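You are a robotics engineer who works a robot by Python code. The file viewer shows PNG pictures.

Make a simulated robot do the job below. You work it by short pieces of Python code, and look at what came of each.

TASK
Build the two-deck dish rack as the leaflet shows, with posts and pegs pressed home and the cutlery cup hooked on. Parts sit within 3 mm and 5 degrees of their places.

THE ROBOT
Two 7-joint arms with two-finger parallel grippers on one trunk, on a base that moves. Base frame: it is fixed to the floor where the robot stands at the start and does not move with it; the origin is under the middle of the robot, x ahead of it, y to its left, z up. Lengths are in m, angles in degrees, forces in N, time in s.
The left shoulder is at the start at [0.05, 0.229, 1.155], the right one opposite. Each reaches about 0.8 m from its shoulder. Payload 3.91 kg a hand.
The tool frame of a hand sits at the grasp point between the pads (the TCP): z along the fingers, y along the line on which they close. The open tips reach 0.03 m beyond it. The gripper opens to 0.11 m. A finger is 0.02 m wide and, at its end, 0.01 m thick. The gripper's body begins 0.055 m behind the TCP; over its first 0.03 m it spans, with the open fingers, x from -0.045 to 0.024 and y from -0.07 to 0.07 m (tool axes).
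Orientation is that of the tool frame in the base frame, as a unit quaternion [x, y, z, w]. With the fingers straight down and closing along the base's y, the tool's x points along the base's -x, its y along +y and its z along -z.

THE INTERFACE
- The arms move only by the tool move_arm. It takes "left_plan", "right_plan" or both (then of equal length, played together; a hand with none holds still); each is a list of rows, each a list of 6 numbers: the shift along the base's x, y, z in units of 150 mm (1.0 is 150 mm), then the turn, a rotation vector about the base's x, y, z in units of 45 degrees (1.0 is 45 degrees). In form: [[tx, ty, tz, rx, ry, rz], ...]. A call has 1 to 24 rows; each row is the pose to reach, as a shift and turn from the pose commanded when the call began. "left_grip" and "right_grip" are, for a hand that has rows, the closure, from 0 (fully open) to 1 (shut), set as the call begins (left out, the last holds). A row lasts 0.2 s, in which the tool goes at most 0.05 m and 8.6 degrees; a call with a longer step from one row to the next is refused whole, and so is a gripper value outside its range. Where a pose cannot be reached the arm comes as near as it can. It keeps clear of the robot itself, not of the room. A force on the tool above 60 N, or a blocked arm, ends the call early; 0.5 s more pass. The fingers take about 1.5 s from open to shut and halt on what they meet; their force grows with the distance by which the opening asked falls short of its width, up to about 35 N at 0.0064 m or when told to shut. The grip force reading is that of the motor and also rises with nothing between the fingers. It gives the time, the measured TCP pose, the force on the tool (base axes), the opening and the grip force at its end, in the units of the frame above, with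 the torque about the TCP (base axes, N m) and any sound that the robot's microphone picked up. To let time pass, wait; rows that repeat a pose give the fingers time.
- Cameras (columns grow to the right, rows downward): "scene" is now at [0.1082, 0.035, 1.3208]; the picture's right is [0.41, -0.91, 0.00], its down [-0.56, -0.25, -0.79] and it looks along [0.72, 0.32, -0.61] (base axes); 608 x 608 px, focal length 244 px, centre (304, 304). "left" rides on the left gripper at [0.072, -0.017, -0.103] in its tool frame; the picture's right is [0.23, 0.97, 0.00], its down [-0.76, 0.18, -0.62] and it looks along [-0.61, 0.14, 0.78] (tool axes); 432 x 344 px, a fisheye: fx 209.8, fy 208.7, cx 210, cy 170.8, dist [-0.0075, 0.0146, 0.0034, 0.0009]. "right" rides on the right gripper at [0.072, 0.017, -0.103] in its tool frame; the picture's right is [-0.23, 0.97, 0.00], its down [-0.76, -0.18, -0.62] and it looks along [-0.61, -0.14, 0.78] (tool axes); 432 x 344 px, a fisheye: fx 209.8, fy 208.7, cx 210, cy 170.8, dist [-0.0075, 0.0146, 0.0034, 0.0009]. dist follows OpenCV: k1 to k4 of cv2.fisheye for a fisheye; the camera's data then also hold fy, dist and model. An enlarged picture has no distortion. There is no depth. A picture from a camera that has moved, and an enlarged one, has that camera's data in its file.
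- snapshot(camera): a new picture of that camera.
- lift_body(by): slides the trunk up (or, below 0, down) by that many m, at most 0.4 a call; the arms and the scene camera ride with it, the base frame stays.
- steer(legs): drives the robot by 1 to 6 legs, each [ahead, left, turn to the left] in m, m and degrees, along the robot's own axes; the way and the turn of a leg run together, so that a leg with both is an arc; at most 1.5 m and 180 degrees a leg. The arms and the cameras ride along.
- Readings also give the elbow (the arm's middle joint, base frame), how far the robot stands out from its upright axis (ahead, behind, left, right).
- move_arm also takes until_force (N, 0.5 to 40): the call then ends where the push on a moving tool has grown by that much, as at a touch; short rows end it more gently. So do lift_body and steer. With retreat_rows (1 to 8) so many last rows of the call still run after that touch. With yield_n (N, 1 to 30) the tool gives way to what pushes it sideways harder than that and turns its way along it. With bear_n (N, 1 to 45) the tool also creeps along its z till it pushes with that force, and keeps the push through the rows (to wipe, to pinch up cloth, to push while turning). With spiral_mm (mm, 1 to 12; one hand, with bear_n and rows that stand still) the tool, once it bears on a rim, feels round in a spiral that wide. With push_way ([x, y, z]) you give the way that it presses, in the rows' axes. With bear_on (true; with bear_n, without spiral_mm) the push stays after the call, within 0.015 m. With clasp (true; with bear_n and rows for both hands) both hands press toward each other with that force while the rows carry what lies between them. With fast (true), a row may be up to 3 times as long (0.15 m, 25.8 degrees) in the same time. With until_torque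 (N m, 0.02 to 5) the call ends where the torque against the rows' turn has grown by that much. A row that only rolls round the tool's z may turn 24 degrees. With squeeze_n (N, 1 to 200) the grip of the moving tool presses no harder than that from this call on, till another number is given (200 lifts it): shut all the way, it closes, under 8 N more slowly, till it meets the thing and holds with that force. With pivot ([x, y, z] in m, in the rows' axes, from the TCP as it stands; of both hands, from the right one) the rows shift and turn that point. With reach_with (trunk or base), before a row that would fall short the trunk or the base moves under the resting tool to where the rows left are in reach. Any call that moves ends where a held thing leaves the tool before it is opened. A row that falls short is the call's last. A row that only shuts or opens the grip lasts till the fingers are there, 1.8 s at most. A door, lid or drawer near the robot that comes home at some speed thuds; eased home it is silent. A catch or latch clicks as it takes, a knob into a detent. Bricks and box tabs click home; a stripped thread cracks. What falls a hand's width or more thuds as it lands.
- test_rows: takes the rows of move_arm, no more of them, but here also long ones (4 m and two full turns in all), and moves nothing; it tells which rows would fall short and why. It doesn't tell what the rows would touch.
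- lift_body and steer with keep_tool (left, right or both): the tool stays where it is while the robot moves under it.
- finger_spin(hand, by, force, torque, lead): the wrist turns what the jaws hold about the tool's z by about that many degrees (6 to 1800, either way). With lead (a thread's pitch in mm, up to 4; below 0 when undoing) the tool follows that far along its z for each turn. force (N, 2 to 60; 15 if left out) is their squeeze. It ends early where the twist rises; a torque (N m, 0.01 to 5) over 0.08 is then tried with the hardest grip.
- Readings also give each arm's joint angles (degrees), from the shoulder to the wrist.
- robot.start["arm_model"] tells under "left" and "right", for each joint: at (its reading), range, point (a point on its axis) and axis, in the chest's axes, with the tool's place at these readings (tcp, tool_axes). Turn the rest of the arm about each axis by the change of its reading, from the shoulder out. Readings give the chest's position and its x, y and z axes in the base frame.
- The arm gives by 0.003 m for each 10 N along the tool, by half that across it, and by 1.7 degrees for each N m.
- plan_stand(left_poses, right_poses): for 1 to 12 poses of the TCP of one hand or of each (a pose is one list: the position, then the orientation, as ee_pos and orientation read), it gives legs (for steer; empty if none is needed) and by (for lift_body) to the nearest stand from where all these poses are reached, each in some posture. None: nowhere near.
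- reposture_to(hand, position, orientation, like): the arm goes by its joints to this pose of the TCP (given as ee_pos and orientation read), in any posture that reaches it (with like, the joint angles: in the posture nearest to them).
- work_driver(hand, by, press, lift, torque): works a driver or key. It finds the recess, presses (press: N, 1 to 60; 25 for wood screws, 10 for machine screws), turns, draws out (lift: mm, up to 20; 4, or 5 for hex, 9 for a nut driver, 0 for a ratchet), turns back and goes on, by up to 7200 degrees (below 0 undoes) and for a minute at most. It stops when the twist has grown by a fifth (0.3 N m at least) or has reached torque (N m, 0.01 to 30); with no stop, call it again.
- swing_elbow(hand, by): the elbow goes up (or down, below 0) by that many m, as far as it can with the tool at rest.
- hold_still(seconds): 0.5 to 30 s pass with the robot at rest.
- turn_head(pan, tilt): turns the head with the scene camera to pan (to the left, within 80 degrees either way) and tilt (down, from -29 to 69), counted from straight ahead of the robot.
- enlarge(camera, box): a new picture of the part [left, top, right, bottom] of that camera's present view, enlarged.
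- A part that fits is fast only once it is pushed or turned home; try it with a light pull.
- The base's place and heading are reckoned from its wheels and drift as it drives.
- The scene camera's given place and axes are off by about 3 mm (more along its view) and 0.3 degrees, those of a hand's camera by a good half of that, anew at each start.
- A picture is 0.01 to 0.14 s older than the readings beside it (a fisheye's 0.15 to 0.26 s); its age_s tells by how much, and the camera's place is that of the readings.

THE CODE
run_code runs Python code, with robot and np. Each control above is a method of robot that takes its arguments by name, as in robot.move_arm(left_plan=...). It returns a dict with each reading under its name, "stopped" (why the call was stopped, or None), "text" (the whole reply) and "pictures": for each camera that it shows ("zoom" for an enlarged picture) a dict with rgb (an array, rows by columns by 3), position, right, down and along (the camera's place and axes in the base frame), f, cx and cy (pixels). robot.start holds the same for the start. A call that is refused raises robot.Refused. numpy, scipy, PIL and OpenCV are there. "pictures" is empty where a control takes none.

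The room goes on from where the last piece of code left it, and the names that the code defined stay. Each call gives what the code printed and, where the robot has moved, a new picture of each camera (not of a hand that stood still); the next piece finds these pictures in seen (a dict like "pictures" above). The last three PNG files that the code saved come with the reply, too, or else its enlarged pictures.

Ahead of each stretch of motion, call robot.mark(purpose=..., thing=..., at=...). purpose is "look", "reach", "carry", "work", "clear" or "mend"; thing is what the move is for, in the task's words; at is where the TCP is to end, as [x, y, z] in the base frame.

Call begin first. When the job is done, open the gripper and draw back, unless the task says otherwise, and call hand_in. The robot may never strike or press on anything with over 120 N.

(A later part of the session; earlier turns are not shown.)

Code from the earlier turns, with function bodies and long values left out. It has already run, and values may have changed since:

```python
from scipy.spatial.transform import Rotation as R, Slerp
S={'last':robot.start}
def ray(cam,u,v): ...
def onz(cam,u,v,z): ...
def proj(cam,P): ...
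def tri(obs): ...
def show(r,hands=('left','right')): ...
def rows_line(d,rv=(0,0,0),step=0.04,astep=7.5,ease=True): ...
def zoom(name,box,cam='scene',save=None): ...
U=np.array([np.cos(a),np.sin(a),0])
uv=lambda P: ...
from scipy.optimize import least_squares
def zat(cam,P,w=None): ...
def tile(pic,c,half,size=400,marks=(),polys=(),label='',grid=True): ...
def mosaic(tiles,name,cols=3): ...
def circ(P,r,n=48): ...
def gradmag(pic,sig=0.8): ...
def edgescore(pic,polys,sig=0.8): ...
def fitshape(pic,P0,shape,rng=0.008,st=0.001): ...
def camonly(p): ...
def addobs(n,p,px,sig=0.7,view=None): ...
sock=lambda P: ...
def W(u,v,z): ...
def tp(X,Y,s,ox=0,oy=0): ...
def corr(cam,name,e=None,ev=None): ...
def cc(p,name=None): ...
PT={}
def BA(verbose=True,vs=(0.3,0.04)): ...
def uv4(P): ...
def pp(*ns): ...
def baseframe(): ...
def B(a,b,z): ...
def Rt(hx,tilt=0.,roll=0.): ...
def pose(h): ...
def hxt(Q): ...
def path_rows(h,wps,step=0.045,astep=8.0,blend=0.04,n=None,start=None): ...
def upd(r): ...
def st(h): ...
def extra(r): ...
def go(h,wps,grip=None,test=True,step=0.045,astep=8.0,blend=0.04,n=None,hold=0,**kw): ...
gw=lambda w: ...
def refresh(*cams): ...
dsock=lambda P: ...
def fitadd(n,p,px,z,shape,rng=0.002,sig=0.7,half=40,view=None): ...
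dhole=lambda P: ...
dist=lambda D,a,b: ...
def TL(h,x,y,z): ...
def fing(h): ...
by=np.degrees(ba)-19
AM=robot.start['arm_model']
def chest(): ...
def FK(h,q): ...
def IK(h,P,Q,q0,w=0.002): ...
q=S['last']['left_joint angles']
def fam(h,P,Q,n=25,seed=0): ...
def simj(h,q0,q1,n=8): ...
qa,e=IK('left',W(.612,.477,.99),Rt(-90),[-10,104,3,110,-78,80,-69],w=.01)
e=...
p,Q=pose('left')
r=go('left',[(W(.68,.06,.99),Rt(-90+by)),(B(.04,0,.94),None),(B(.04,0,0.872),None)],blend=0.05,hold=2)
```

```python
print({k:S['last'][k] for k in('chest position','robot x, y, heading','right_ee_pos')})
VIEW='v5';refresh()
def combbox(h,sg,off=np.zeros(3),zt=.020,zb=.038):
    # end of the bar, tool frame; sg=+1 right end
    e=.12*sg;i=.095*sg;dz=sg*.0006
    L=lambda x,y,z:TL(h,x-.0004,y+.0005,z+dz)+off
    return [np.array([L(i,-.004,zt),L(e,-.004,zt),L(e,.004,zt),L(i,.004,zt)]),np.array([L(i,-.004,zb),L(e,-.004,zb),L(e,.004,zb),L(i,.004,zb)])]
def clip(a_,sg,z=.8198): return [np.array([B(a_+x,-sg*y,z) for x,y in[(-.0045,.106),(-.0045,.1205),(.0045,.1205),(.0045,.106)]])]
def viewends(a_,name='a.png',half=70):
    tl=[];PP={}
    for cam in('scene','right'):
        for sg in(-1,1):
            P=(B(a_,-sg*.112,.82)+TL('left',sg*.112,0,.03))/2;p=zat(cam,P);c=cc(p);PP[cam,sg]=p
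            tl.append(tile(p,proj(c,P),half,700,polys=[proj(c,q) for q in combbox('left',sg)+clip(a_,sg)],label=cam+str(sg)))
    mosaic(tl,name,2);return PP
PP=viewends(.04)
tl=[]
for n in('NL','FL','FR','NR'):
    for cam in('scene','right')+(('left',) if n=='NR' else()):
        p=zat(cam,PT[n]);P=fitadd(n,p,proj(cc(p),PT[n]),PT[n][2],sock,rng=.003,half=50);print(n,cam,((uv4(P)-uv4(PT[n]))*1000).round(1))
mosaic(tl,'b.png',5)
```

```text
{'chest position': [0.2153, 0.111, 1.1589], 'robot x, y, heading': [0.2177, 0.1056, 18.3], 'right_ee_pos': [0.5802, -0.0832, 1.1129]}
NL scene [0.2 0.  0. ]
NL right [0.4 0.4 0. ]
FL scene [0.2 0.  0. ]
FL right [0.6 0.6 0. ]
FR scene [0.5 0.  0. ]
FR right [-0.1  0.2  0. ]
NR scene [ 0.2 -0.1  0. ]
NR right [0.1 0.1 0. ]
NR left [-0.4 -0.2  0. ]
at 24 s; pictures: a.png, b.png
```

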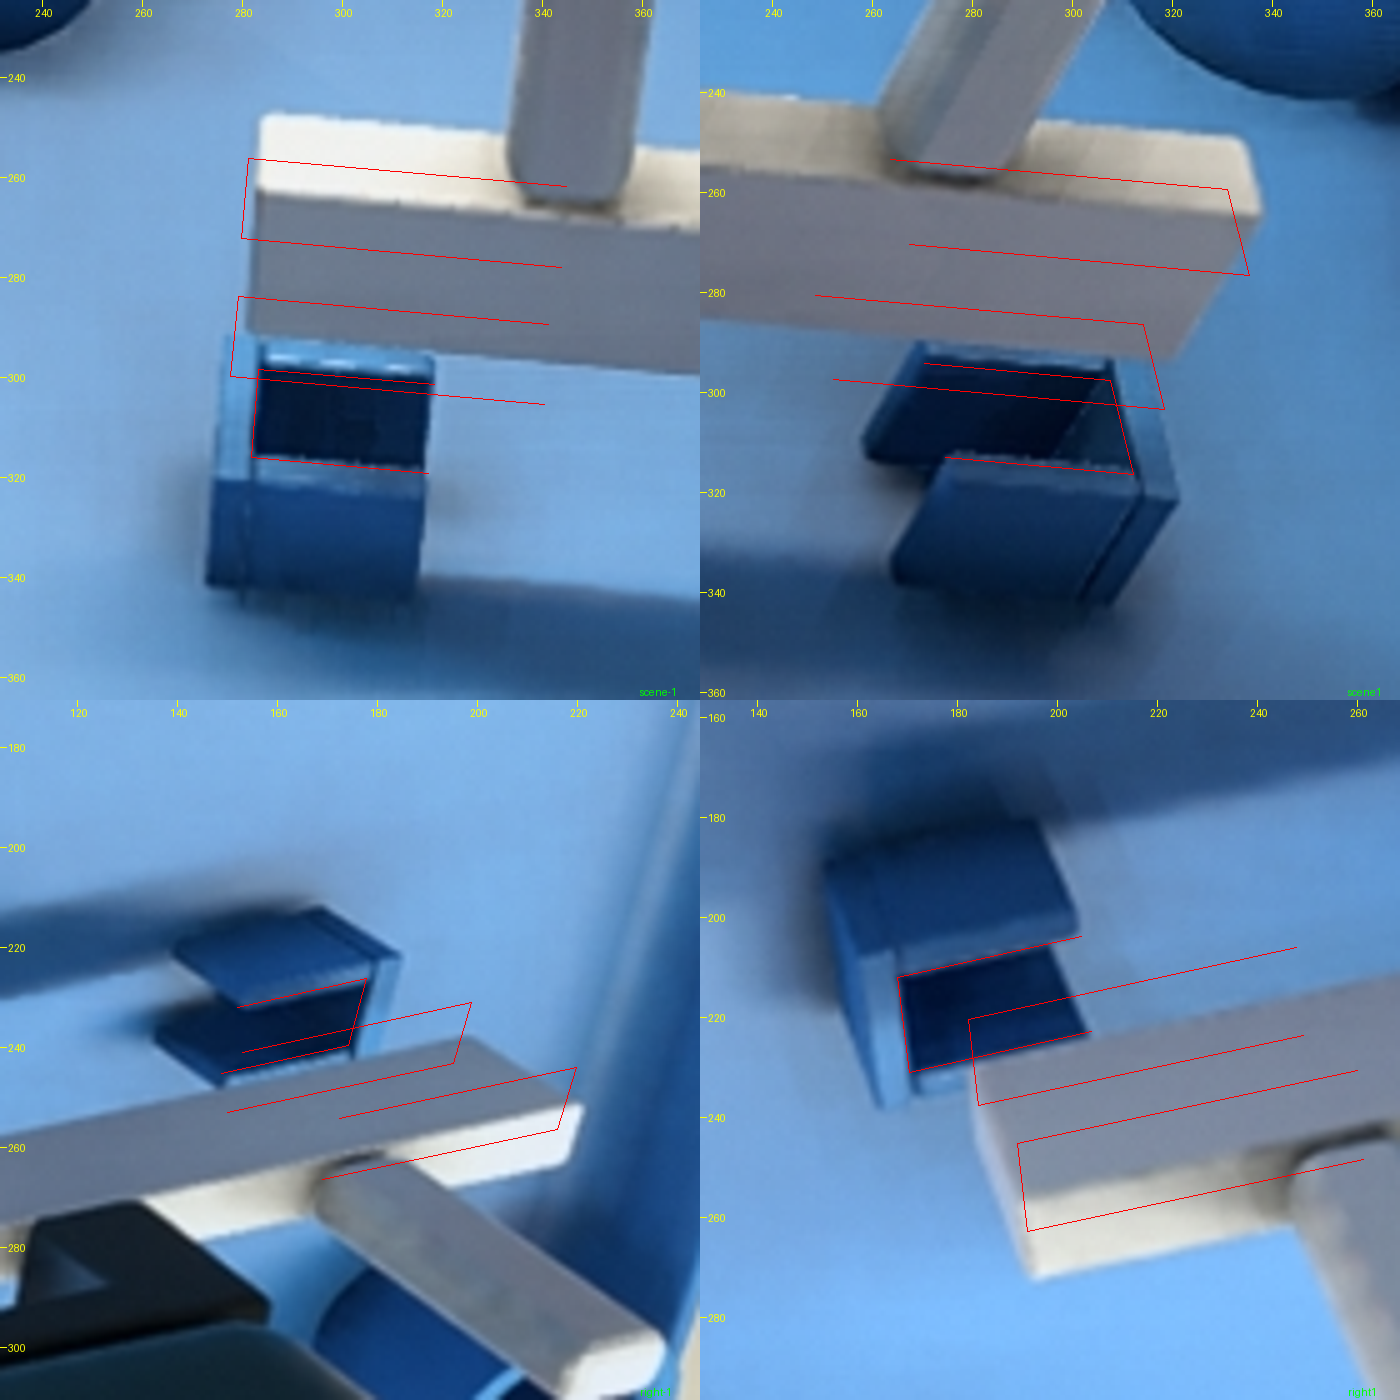

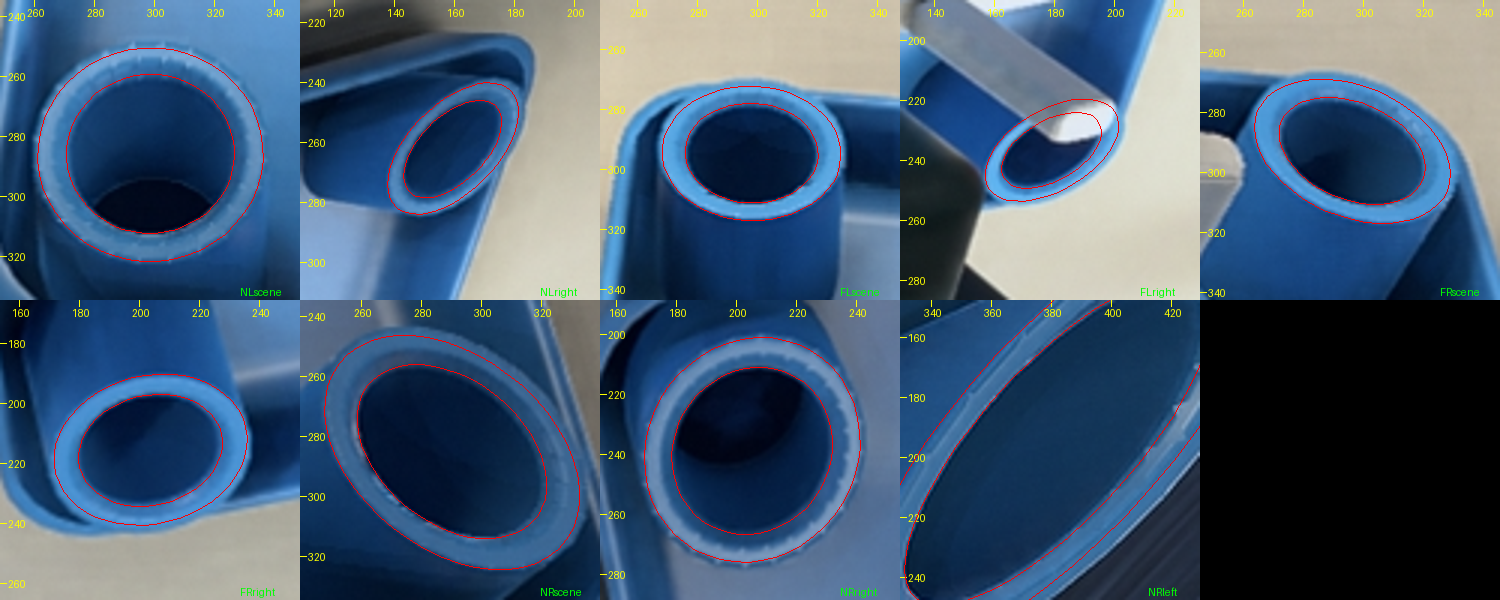

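```python
def t2p(pic,cen,half,size,X,Y):
    c=np.round(cen).astype(int);s=size/(2*half);return np.array([(X%size)/s-.5+c[0]-half,(Y%size)/s-.5+c[1]-half])
def inB(P):
    c,an=baseframe();d=P-c;return np.array([d[0]*np.cos(an)+d[1]*np.sin(an),-d[0]*np.sin(an)+d[1]*np.cos(an),P[2]])
def combfit(PP,a_,K,half=70):
    ob=[]
    for (cam,sg),D in K.items():
        p=PP[cam,sg];c=cc(p);P=(B(a_,-sg*.112,.82)+TL('left',sg*.112,0,.03))/2
        for nm,xy in D.items(): ob.append((c,sg,nm,t2p(p,proj(c,P),half,700,*xy)))
    def f(x):
        out=[]
        for c,sg,nm,px in ob:
            y=-sg*x[5]/2;w=x[6]/2*(1 if nm[1]=='f' else -1);z=0 if nm[0]=='t' else -x[7]
            P=B((x[0]+w-y*np.radians(x[3]))/1000,(x[1]+y)/1000,(x[2]+z+y*np.radians(x[4]))/1000)
            out+=list(proj(c,P)-px)
        return np.r_[out,(x[5]-240)/1,(x[6]-8)/1,(x[7]-18)/1]
    o=least_squares(f,[a_*1000,0,850,0,0,240,8,18]);print('a,b,ztop,yaw,pitch,L,w,h',o.x.round(2),'sd',(np.sqrt(np.diag(np.linalg.inv(o.jac.T@o.jac)))*.6).round(2),'res',np.abs(o.fun).max().round(1));return o.x
x=combfit(PP,.04,{('scene',-1):dict(tf=(261,113),tn=(256,189),bn=(247,331)),('scene',1):dict(tf=(1244,138),tn=(1264,214),bn=(1182,361)),('right',-1):dict(tn=(585,1104),tf=(568,1161),bn=(472,1036)),('right',1):dict(tn=(1024,1200),tf=(1034,1279),bn=(968,1072))})
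print('by readings',(inB(TL('left',-.0004,.0005,.02))*1000).round(1))
# left camera: near right clip and fingers
p=zat('left',B(-.04,-.113,.82));c=cc(p)
p2=zat('scene',TL('left',0,0,.01));c2=cc(p2)
p3=zat('right',TL('left',0,0,.01));c3=cc(p3)
mosaic([tile(p,proj(c,B(-.04,-.113,.82)),120,500,polys=[proj(c,q) for q in clip(-.04,1)]),tile(p2,proj(c2,TL('left',0,0,.01)),90,500,polys=[proj(c2,f) for f in fing('left')]),tile(p3,proj(c3,TL('left',0,0,.01)),90,500,polys=[proj(c3,f) for f in fing('left')])],'a.png',3)
```

```text
a,b,ztop,yaw,pitch,L,w,h [ 3.8660e+01  1.9500e+00  8.5546e+02 -1.4000e-01  1.8000e-01  2.3978e+02
  7.4300e+00  1.8580e+01] sd [0.16 0.09 0.21 0.07 0.1  0.16 0.19 0.23] res 0.9
by readings [ 36.3   2.7 852. ]
at 24 s; pictures: a.png
```

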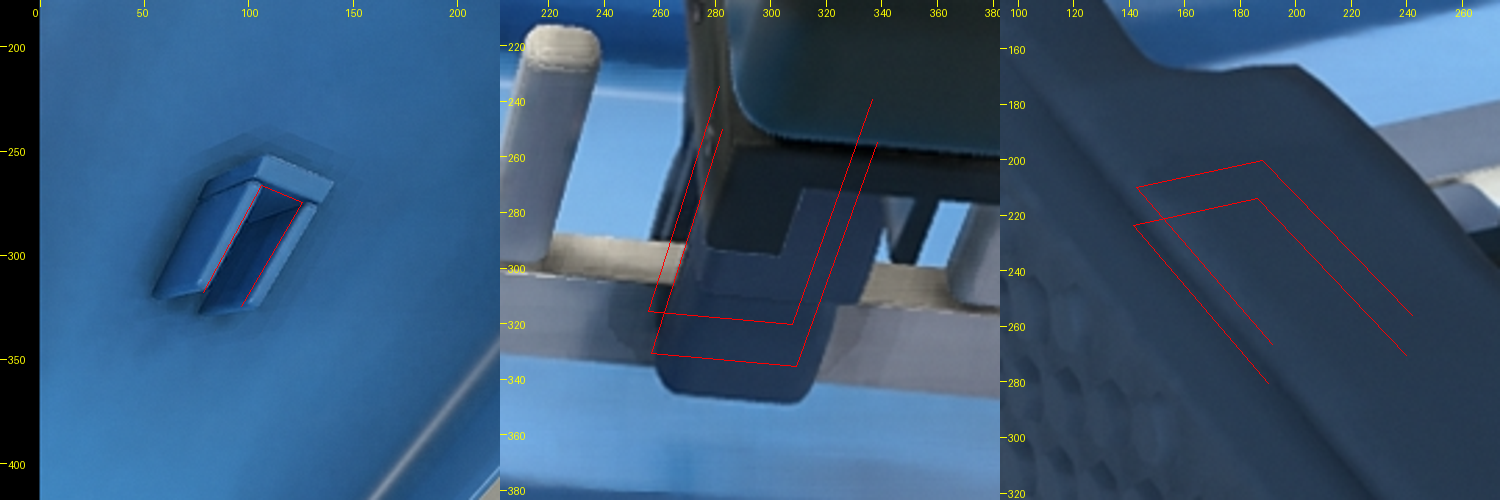

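```python
def dB(da,db,dz):
    c,an=baseframe();return np.array([da*np.cos(an)-db*np.sin(an),da*np.sin(an)+db*np.cos(an),dz])/1000
def rel(h,d,rv=(0,0,0),n=None,hold=2,grip=None,step=0.03,**kw):
    d=np.array(d,float);rv=np.array(rv,float)
    n=n or int(max(1,np.ceil(np.linalg.norm(d)/step),np.ceil(np.linalg.norm(rv)/7)))
    rows=[[float(v) for v in np.r_[d*(i+1)/n/.15,rv*(i+1)/n/45]] for i in range(n)];rows+=[rows[-1]]*hold
    if grip is not None: kw[h+'_grip']=grip
    r=robot.move_arm(**{h+'_plan':rows},**kw);upd(r);st(h);extra(r);return r
p0=pose('left')[0]
r=rel('left',dB(1.35,-1.95,-14),(0,0,.14),n=2)
print((inB(pose('left')[0])-inB(p0))*1000)
refresh()
CO=dB(2.4,-.75,3.0)
_cb=combbox
combbox=lambda h,sg:_cb(h,sg,CO,.0195,.038)
PP=viewends(.04)
```

```text
left t 24.5 uvz [ 0.7041 -0.0764  0.8582] ori [-8.946e+01  2.500e-01 -4.000e-02] Fuvz [-0.4  0.4 -0.1] Muvz [-0.08 -0.01 -0.02] w 0.0074 34.8 J [76.9, -7.3, -92.8, 61.7, -101.0, 82.7, -18.5] elb [0.59 0.2  1.09]
  >> left_mean force: [0.27, 0.15, -0.25]
  >> right_mean force: [0.3, -0.24, -0.17]
[  3.0024738   -2.88360036 -13.8       ]
at 25 s; pictures: scene, left, a.png
```

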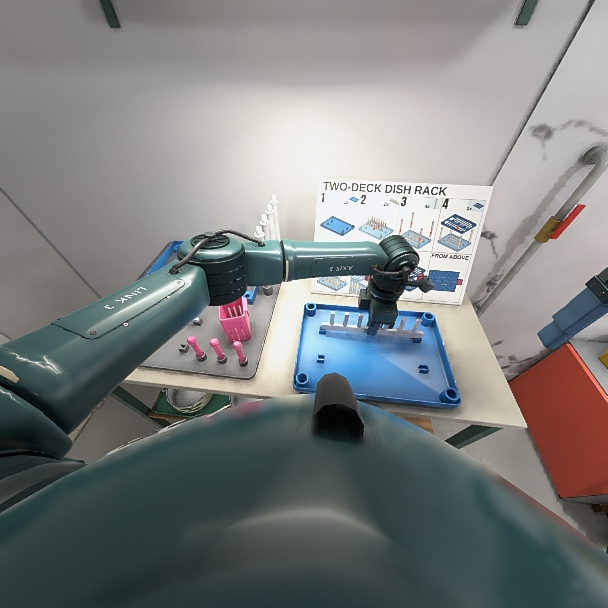

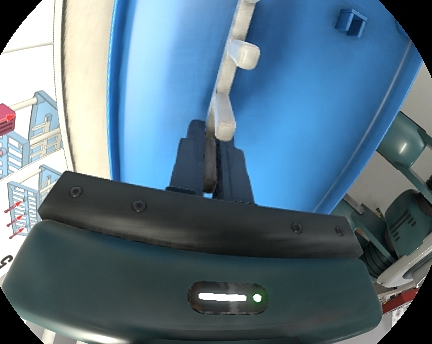

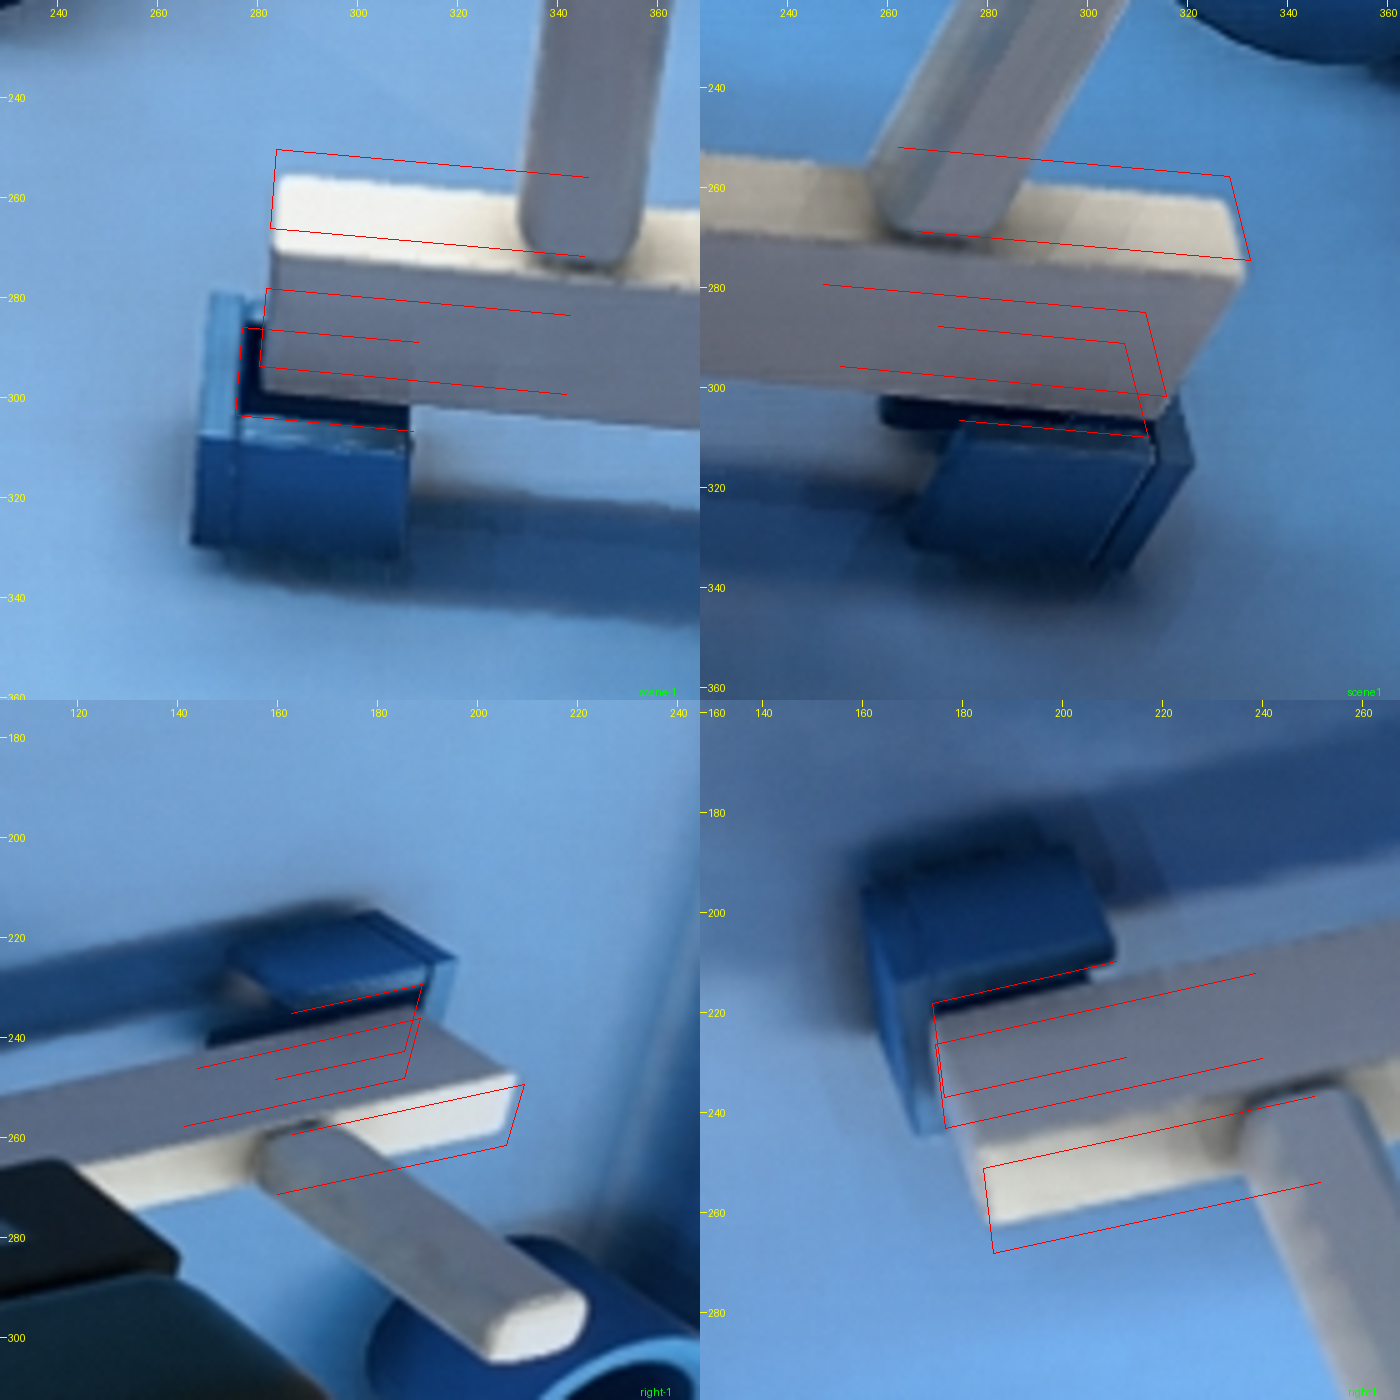

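```python
x=combfit(PP,.04,{('scene',-1):dict(tf=(279,174),tn=(273,250),bn=(261,390)),('scene',1):dict(tf=(1227,201),tn=(1246,276),bn=(1164,419)),('right',-1):dict(tn=(518,1074),tf=(502,1131),bn=(407,1008)),('right',1):dict(tn=(978,1148),tf=(988,1226),bn=(929,1017))})
print('by readings',(inB(TL('left',-.0004,.0005,.02))*1000).round(1))
tl=[]
for n in('NL','FL','FR','NR'):
    for cam in('scene','right'):
        p=zat(cam,PT[n]);c=cc(p);P,s=fitshape(c,PT[n],sock,.002,.001);print(n,cam,((inB(P)-inB(PT[n]))*1000).round(1))
```

```text
a,b,ztop,yaw,pitch,L,w,h [ 4.0390e+01 -1.2100e+00  8.4047e+02 -2.4000e-01  2.0000e-02  2.3969e+02
  7.5000e+00  1.9050e+01] sd [0.16 0.09 0.22 0.08 0.1  0.17 0.19 0.24] res 1.1
by readings [ 3.920e+01 -3.000e-01  8.382e+02]
NL scene [ 0.1 -0.   0. ]
NL right [0.4 0.3 0. ]
FL scene [ 0.1 -0.   0. ]
FL right [0.5 0.6 0. ]
FR scene [ 0.4 -0.1  0. ]
FR right [0.  0.2 0. ]
NR scene [ 0.1 -0.2  0. ]
NR right [0.2 0.1 0. ]
at 25 s; pictures: 124_zoom.png, 125_zoom.png, 126_zoom.png
```

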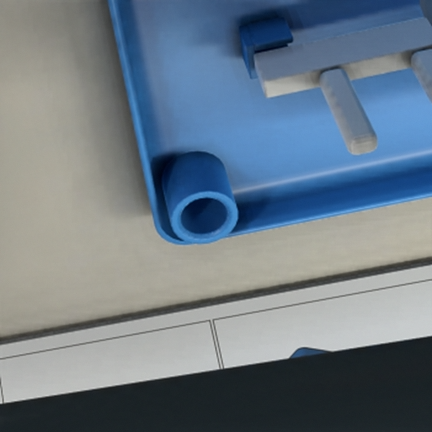

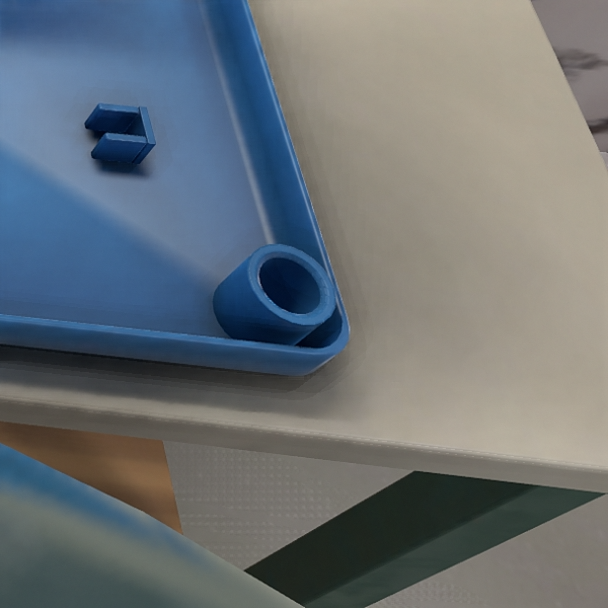

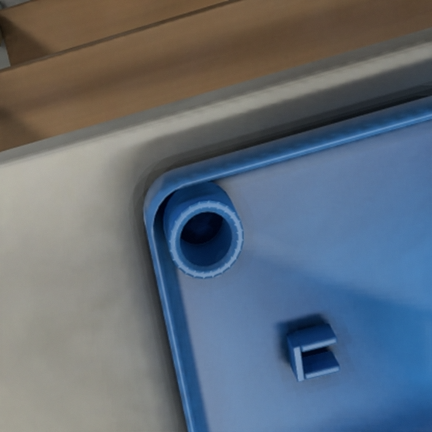

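```python
def seq(h,steps,hold=0,grip=None,**kw):
    rows=[[float(v) for v in np.r_[np.array(d)/.15,np.array(rv)/45]] for d,rv in steps];rows+=[rows[-1]]*hold
    if grip is not None: kw[h+'_grip']=grip
    r=robot.move_arm(**{h+'_plan':rows},**kw);upd(r);st(h);extra(r);return r
p0=pose('left')[0]
r=seq('left',[(dB(-.2,1.2,z),(0,0,.2)) for z in(0,-1,-3,-6,-9,-12,-15,-18,-20)],until_force=5)
print((inB(pose('left')[0])-inB(p0))*1000)
refresh();CO=dB(1.5,-.8,2.2);PP=viewends(.04)
```

```text
left t 26.9 uvz [ 0.7053 -0.0774  0.8422] ori [-8.946e+01  2.500e-01 -4.000e-02] Fuvz [ 0.1 -0.1  1.4] Muvz [-0.02 -0.03  0.02] w 0.0074 34.6 J [75.4, -7.7, -93.8, 60.4, -101.8, 81.2, -19.0] elb [0.586 0.195 1.082]
  >> stopped in row 9 (left hand): the force on the tool changed by as much as was asked; the commanded pose now lies on the row's line, as far along as the tool got
[  1.2429627   -0.97726338 -16.        ]
at 27 s; pictures: scene, left, a.png
```

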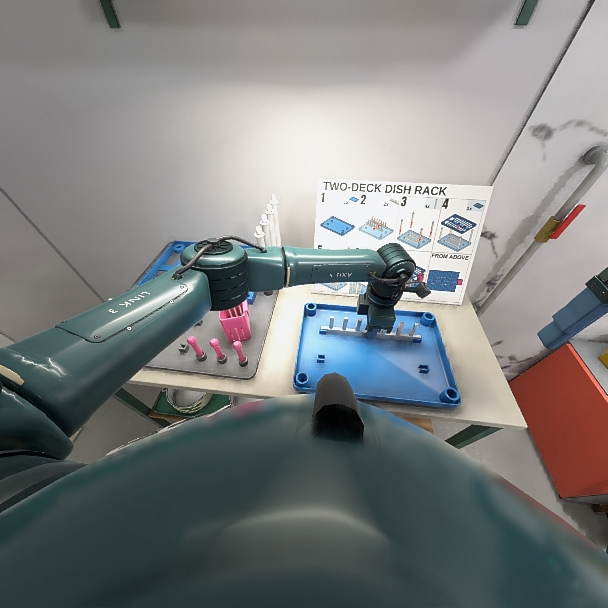

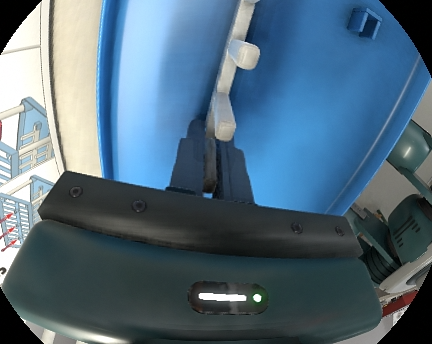

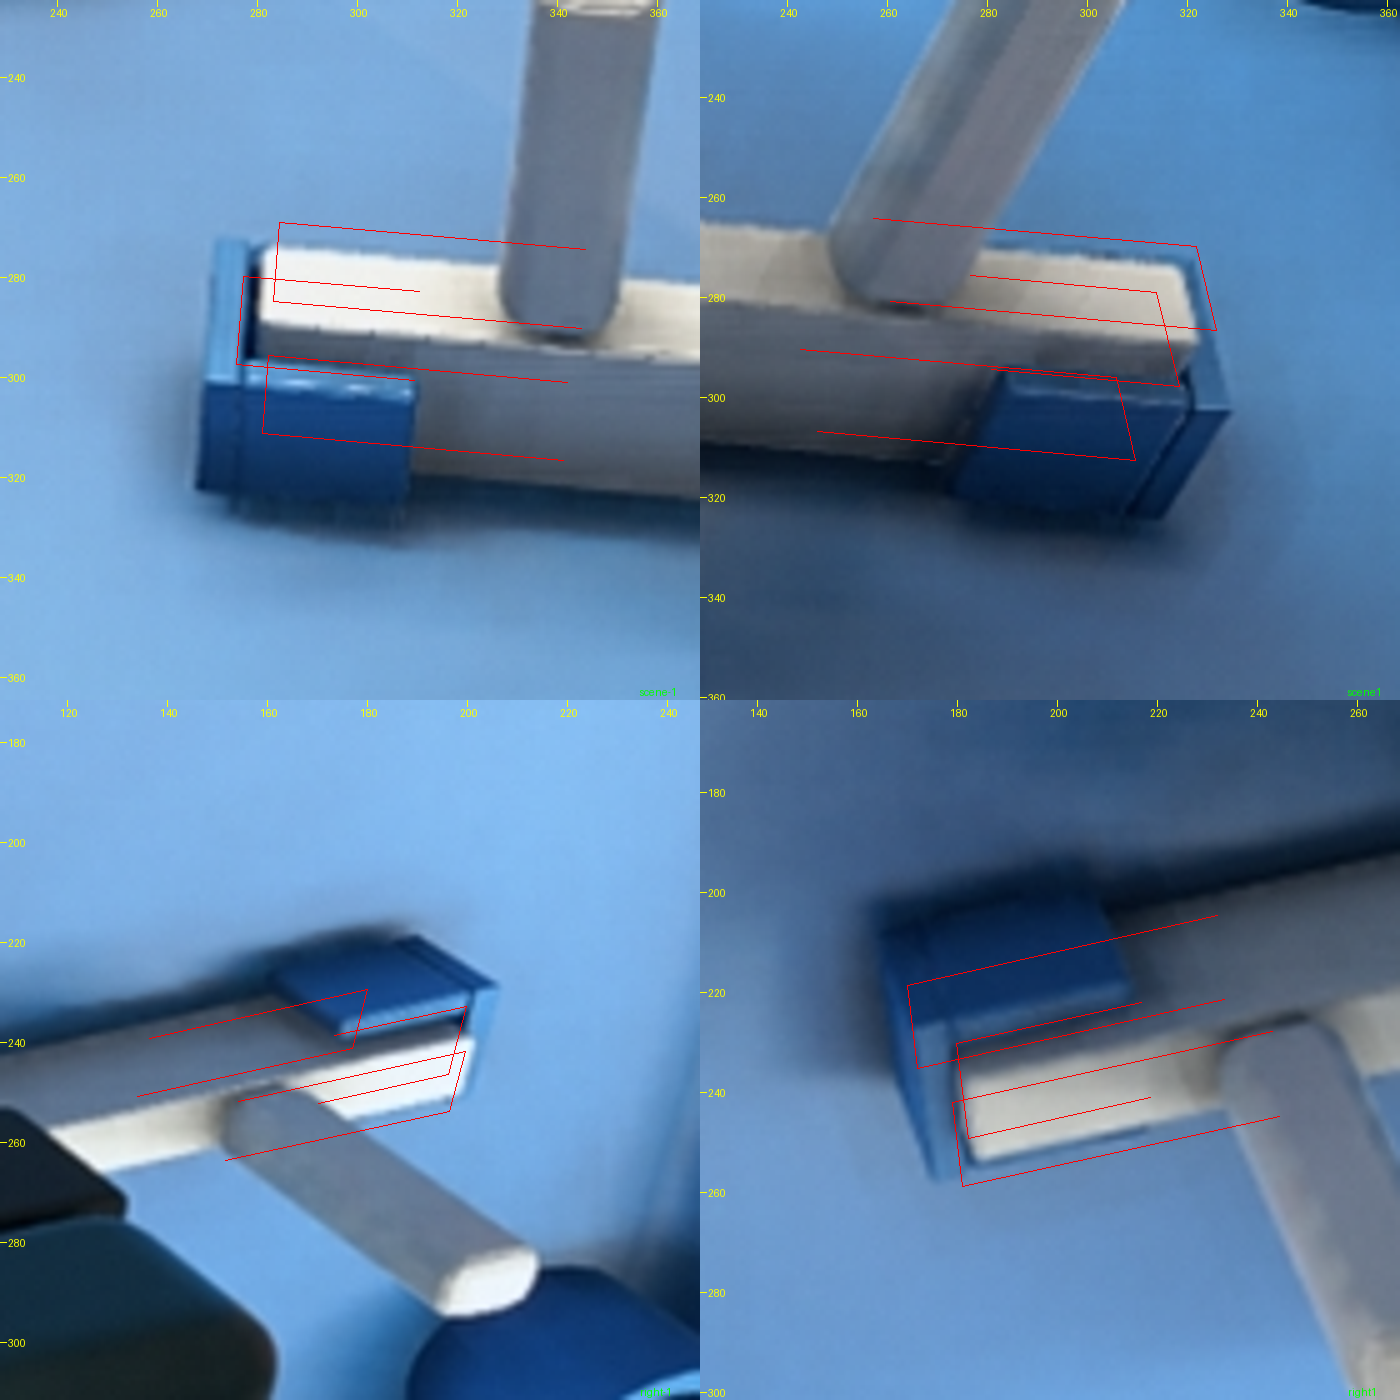

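```python
x=combfit(PP,.04,{('scene',-1):dict(tf=(264,245),tn=(259,321)),('scene',1):dict(tf=(1181,265),tn=(1199,343)),('right',-1):dict(tn=(475,1037),tf=(461,1094)),('right',1):dict(tn=(963,1084),tf=(973,1161))})
def release(h,w,up,hold0=3,step=0.03):
    up=np.array(up,float);n=int(np.ceil(np.linalg.norm(up)/step))
    return seq(h,[((0,0,0),(0,0,0))]*hold0+[(up*(i+1)/n,(0,0,0)) for i in range(n)],grip=gw(w))
def go2(h,wps,pre=0,**kw):
    # like go, with still rows first (for the fingers to open)
    hold=kw.pop('hold',0);grip=kw.pop('grip',None)
    rows=path_rows(h,wps,kw.pop('step',.045),kw.pop('astep',8.),kw.pop('blend',.04));rows=[[0.]*6]*pre+rows+[rows[-1]]*hold
    print(len(rows),'rows')
    t=robot.test_rows(**{h+'_plan':rows})['text']
    if 'every row is in reach' not in t: print('TEST:',t);raise RuntimeError('reach')
    if grip is not None: kw[h+'_grip']=grip
    r=robot.move_arm(**{h+'_plan':rows},**kw);upd(r);st(h);extra(r);return r
p,Q=pose('left')
robot.mark(purpose='clear',thing='first plate comb',at=list(p+[0,0,.08]))
r=release('left',.04,[0,0,.07],step=.035)
cf=np.mean([PT['f%d'%i] for i in range(1,8)],0);print(uv4(cf))
robot.mark(purpose='reach',thing='second plate comb',at=[cf[0],cf[1],.843])
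r=go2('left',[(W(.69,-.03,.975),None),(W(.665,.25,.975),None),([cf[0],cf[1],.96],Rt(-90.2)),([cf[0],cf[1],.844],None)],blend=.05,hold=2)
```

```text
a,b,ztop,yaw,pitch,L,w,h [ 4.0580e+01 -9.4000e-01  8.2412e+02 -4.0000e-02  1.3000e-01  2.3992e+02
  7.5400e+00  1.8000e+01] sd [0.2  0.11 0.27 0.1  0.13 0.2  0.2  0.6 ] res 0.5
left t 28.8 uvz [ 0.7038 -0.0759  0.9118] ori [-8.937e+01  2.500e-01 -4.000e-02] Fuvz [ 1.  -0.4  0.7] Muvz [ 0.03  0.04 -0.03] w 0.0402 0.0 J [82.0, -6.1, -89.7, 65.4, -97.7, 87.6, -16.8] elb [0.597 0.204 1.114]
[0.6917 0.4766 0.8681]
19 rows
left t 32.7 uvz [0.6926 0.4752 0.8431] ori [-8.988e+01 -4.100e-01  1.000e-02] Fuvz [0.  0.1 0.5] Muvz [ 0.03 -0.01  0.02] w 0.0402 0.0 J [70.1, 70.4, -87.3, 86.9, -96.3, 73.8, -71.7] elb [0.415 0.546 1.121]
  >> left_mean force: [0.08, 0.34, -0.85]
  >> right_mean force: [-0.02, -0.35, 0.33]
at 33 s; pictures: scene, left
```

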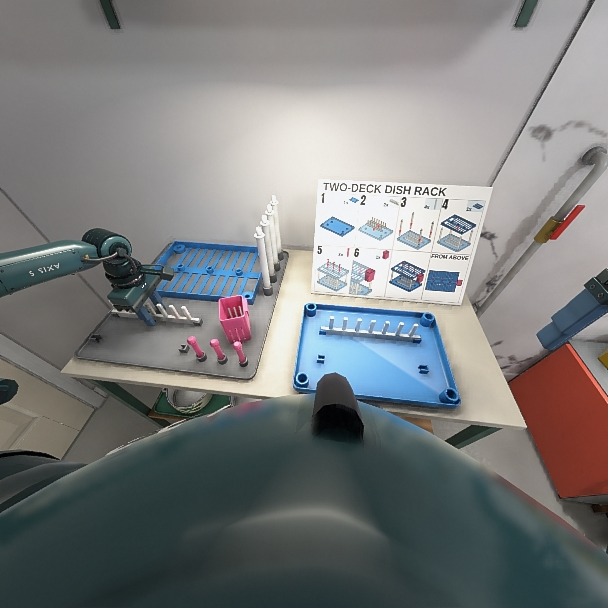

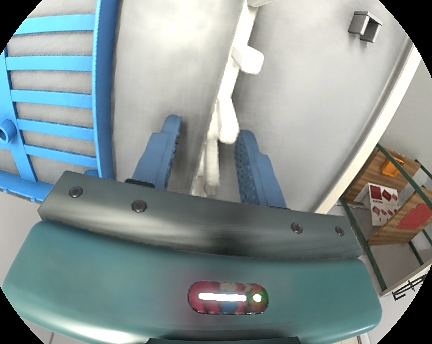

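```python
refresh()
def toolcam(p,h):
    # corrected hand camera expressed in the tool frame (fixed, from the mount)
    c=cc(p);P,Q=pose(h);Qi=Q.inv();d=dict(c)
    d['position']=Qi.apply(c['position']-P)
    for k in('right','down','along'): d[k]=Qi.apply(c[k])
    return d
p=zat('left',TL('left',0,0,.01),130);tc=toolcam(p,'left');print(tc['position'],tc['along'])
mk=[proj(tc,np.array([x,0,-.0255])) for x in(0,.032)]
pol=[proj(tc,np.array([[x,y,.02] for x in(-.03,.06)])) for y in(-.004,.004)]
mosaic([tile(p,(216,216),216,760,marks=mk,polys=pol)],'a.png',1)
```

```text
[ 0.07014649 -0.01745634 -0.1053089 ] [-0.60556197  0.14042275  0.78331102]
at 33 s; pictures: a.png
```

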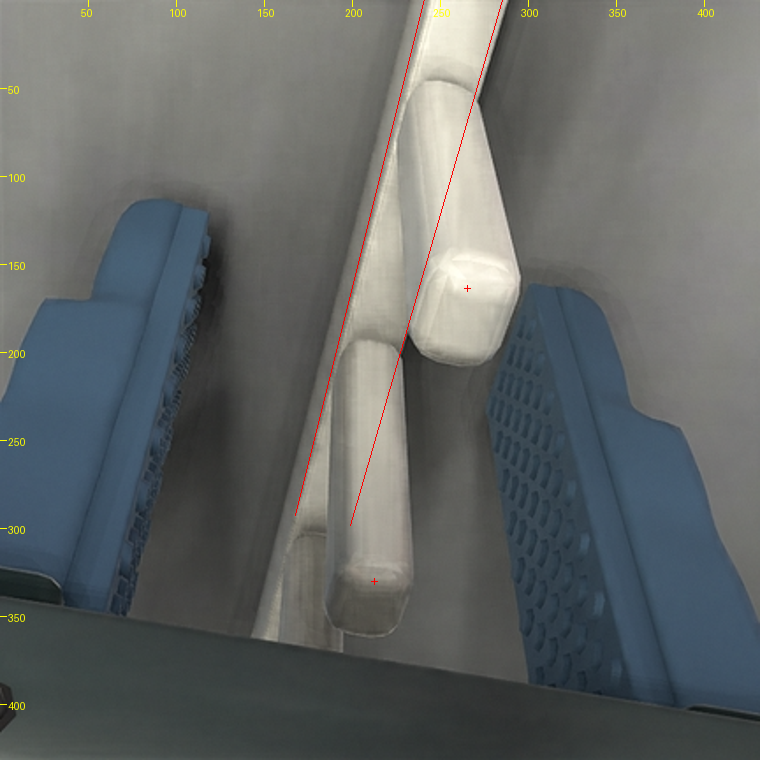

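```python
r=seq('left',[((0,0,0),(0,0,0))],grip=1.0)
p,Q=pose('left')
robot.mark(purpose='carry',thing='second plate comb',at=list(B(-.04,0,0.843)))
Qt=Rt(-90+by-.1)
r=go2('left',[(p+[0,0,.03],None),(W(.685,.46,.975),None),(W(.645,.08,.975),Qt),(B(-.0408,-.0005,.94),None),(B(-.0408,-.0005,0.861),None)],blend=0.05,hold=3)
refresh();CO=dB(.8,0,2.0);PP=viewends(-.04)
```

```text
left t 33.7 uvz [0.6916 0.4765 0.8427] ori [-89.94  -0.35   0.11] Fuvz [-2.8  0.3  0.6] Muvz [-0.01  0.03 -0.04] w 0.0075 35.2 J [70.2, 70.5, -87.3, 87.1, -96.3, 74.1, -71.7] elb [0.415 0.546 1.121]
  >> left_mean force: [-0.84, -0.12, -0.1]
  >> right_mean force: [-0.13, 0.16, 0.37]
21 rows
left t 38.0 uvz [ 0.624  -0.077   0.8623] ori [-8.953e+01  9.000e-02 -7.000e-02] Fuvz [ 0.4 -1.  -0.2] Muvz [-0.01 -0.02  0.  ] w 0.0075 35.2 J [75.6, -3.0, -94.3, 82.4, -103.9, 84.5, -1.9] elb [0.593 0.22  1.084]
  >> left_mean force: [0.29, -0.18, -0.71]
  >> right_mean force: [0.09, 0.18, -0.37]
at 38 s; pictures: scene, left, a.png
```

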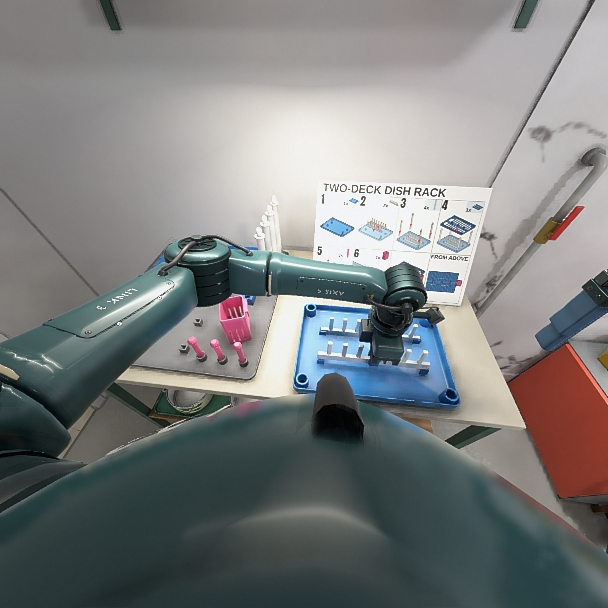

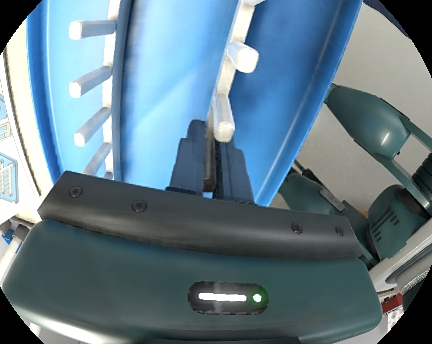

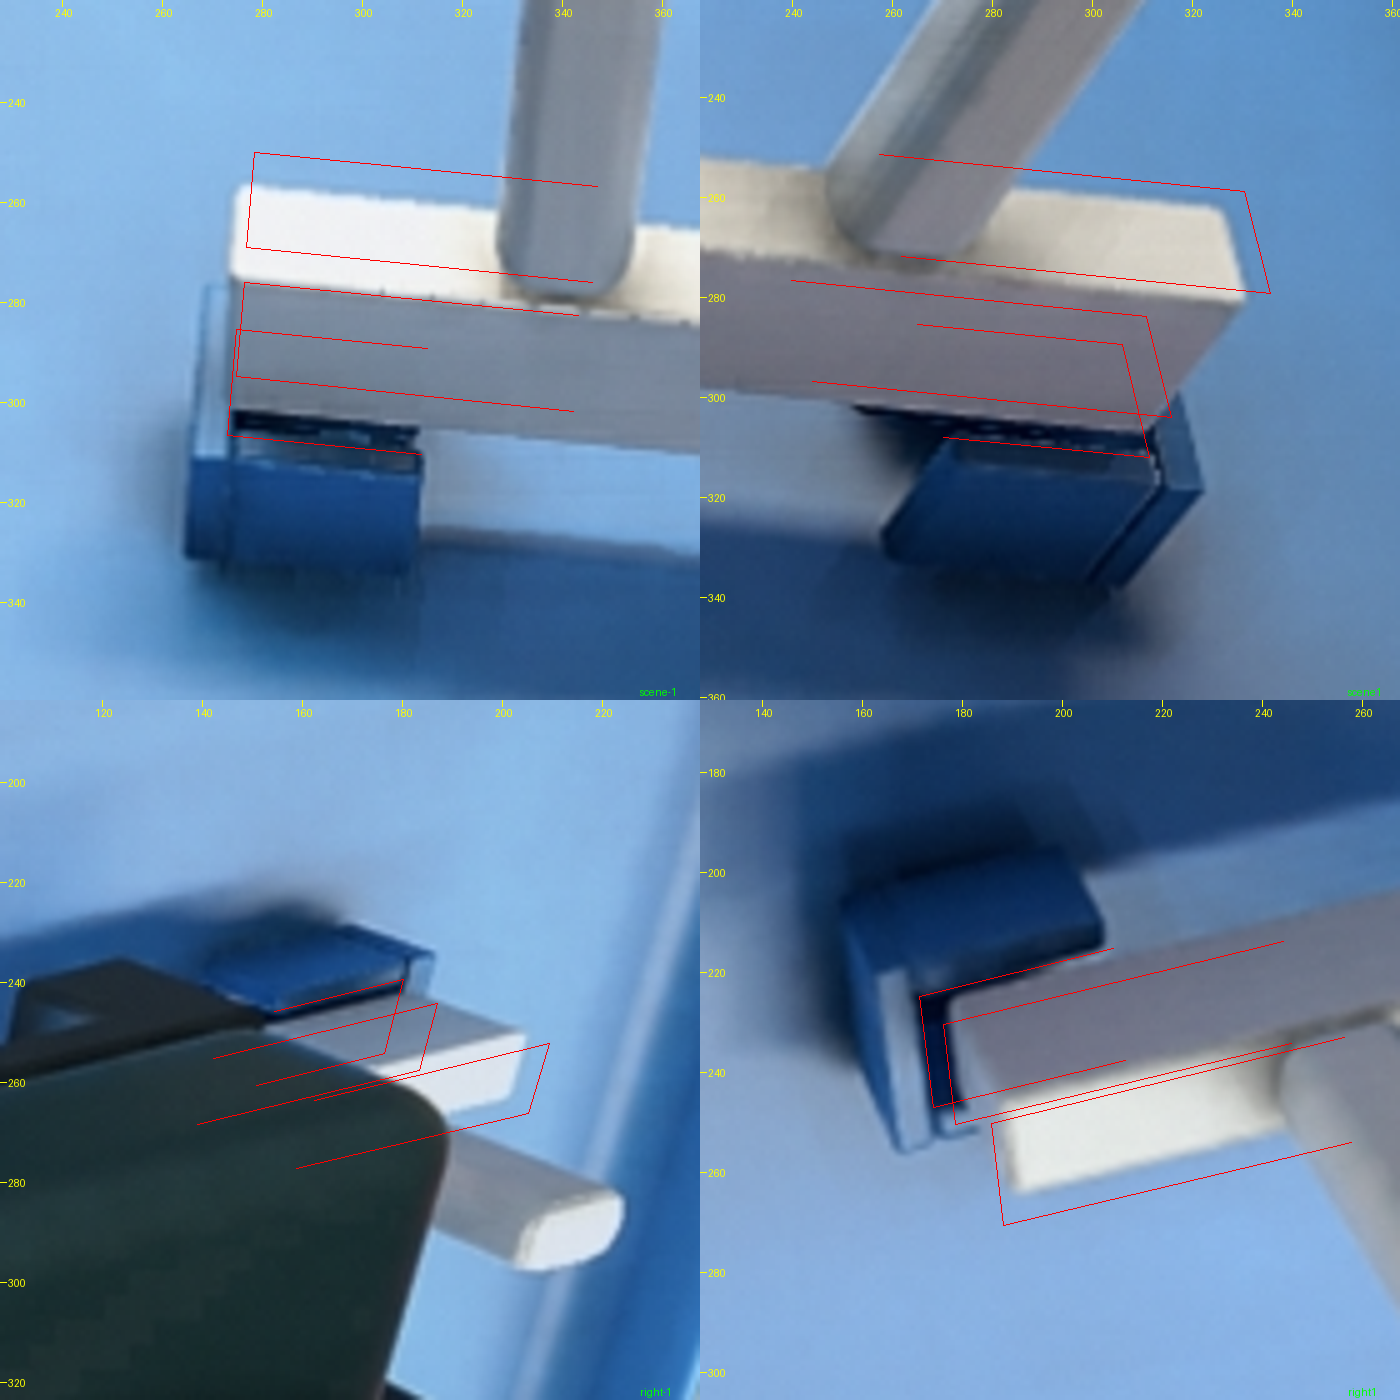

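```python
x=combfit(PP,-.04,{('scene',-1):dict(tf=(237,184),tn=(230,275),bn=(222,409)),('scene',1):dict(tf=(1223,207),tn=(1247,303),bn=(1153,431)),('right',-1):dict(tn=(528,1032),tf=(509,1097)),('right',1):dict(tn=(1002,1101),tf=(1015,1194),bn=(950,994))})
print('by readings',(inB(TL('left',-.0004,.0005,.02))*1000).round(1))
def checkbase(cams=('scene','right'),names=('NL','FL','FR','NR'),rng=.003):
    global tl;tl=[];out={}
    for n in names:
        for cam in cams:
            p=zat(cam,PT[n]);c=cc(p);P,s=fitshape(c,PT[n],sock,rng,.001);out[n,cam]=(inB(P)-inB(PT[n]))*1000;print(n,cam,out[n,cam].round(1),round(s,1))
            tl.append(tile(p,proj(c,P),50,200,polys=[proj(c,q) for q in sock(P)],label=n+cam,grid=False))
    mosaic(tl,'b.png',4);return out
o=checkbase()
```

```text
a,b,ztop,yaw,pitch,L,w,h [-4.0470e+01  1.3300e+00  8.4191e+02 -5.3000e-01 -6.7000e-01  2.3979e+02
  7.6600e+00  1.8820e+01] sd [0.13 0.08 0.22 0.06 0.1  0.16 0.16 0.28] res 1.8
by readings [-4.080e+01  2.000e-01  8.423e+02]
NL scene [ 0.6 -0.2  0. ] 6.9
NL right [ 0.7 -0.1  0. ] 6.9
FL scene [ 0.6 -0.5  0. ] 7.0
FL right [ 3.5 -3.5  0. ] 1.7
FR scene [4.1 1.8 0. ] 2.0
FR right [-0.1 -0.4  0. ] 5.4
NR scene [ 0.2 -0.3  0. ] 4.2
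NR right [ 0.  -0.3  0. ] 5.5
at 38 s; pictures: b.png
```

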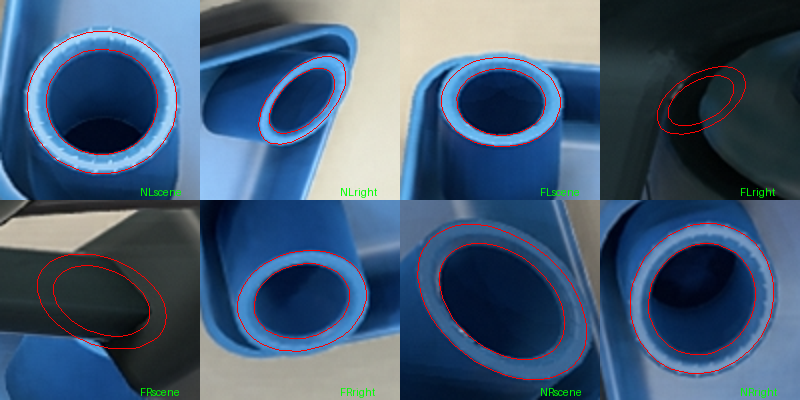

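```python
p0=pose('left')[0]
rv=U*.5+np.array([0,0,.35])
r=seq('left',[(dB(.8,-1.8,z),rv) for z in(0,-1,-3,-6,-9,-12,-15,-18,-20,-22)],until_force=5)
print((inB(pose('left')[0])-inB(p0))*1000)
refresh();CO=dB(.3,0,.5);PP=viewends(-.04)
```

```text
left t 40.7 uvz [ 0.626  -0.0794  0.8424] ori [-8.905e+01 -4.100e-01  1.000e-02] Fuvz [0.1 0.8 0.5] Muvz [ 0.07 -0.   -0.01] w 0.0075 34.9 J [74.1, -4.2, -95.8, 79.5, -104.9, 83.2, -2.4] elb [0.589 0.212 1.074]
  >> stopped in row 10 (left hand): the force on the tool changed by as much as was asked; the commanded pose now lies on the row's line, as far along as the tool got
[  1.96712047  -2.51205833 -19.9       ]
at 41 s; pictures: scene, left, a.png
```

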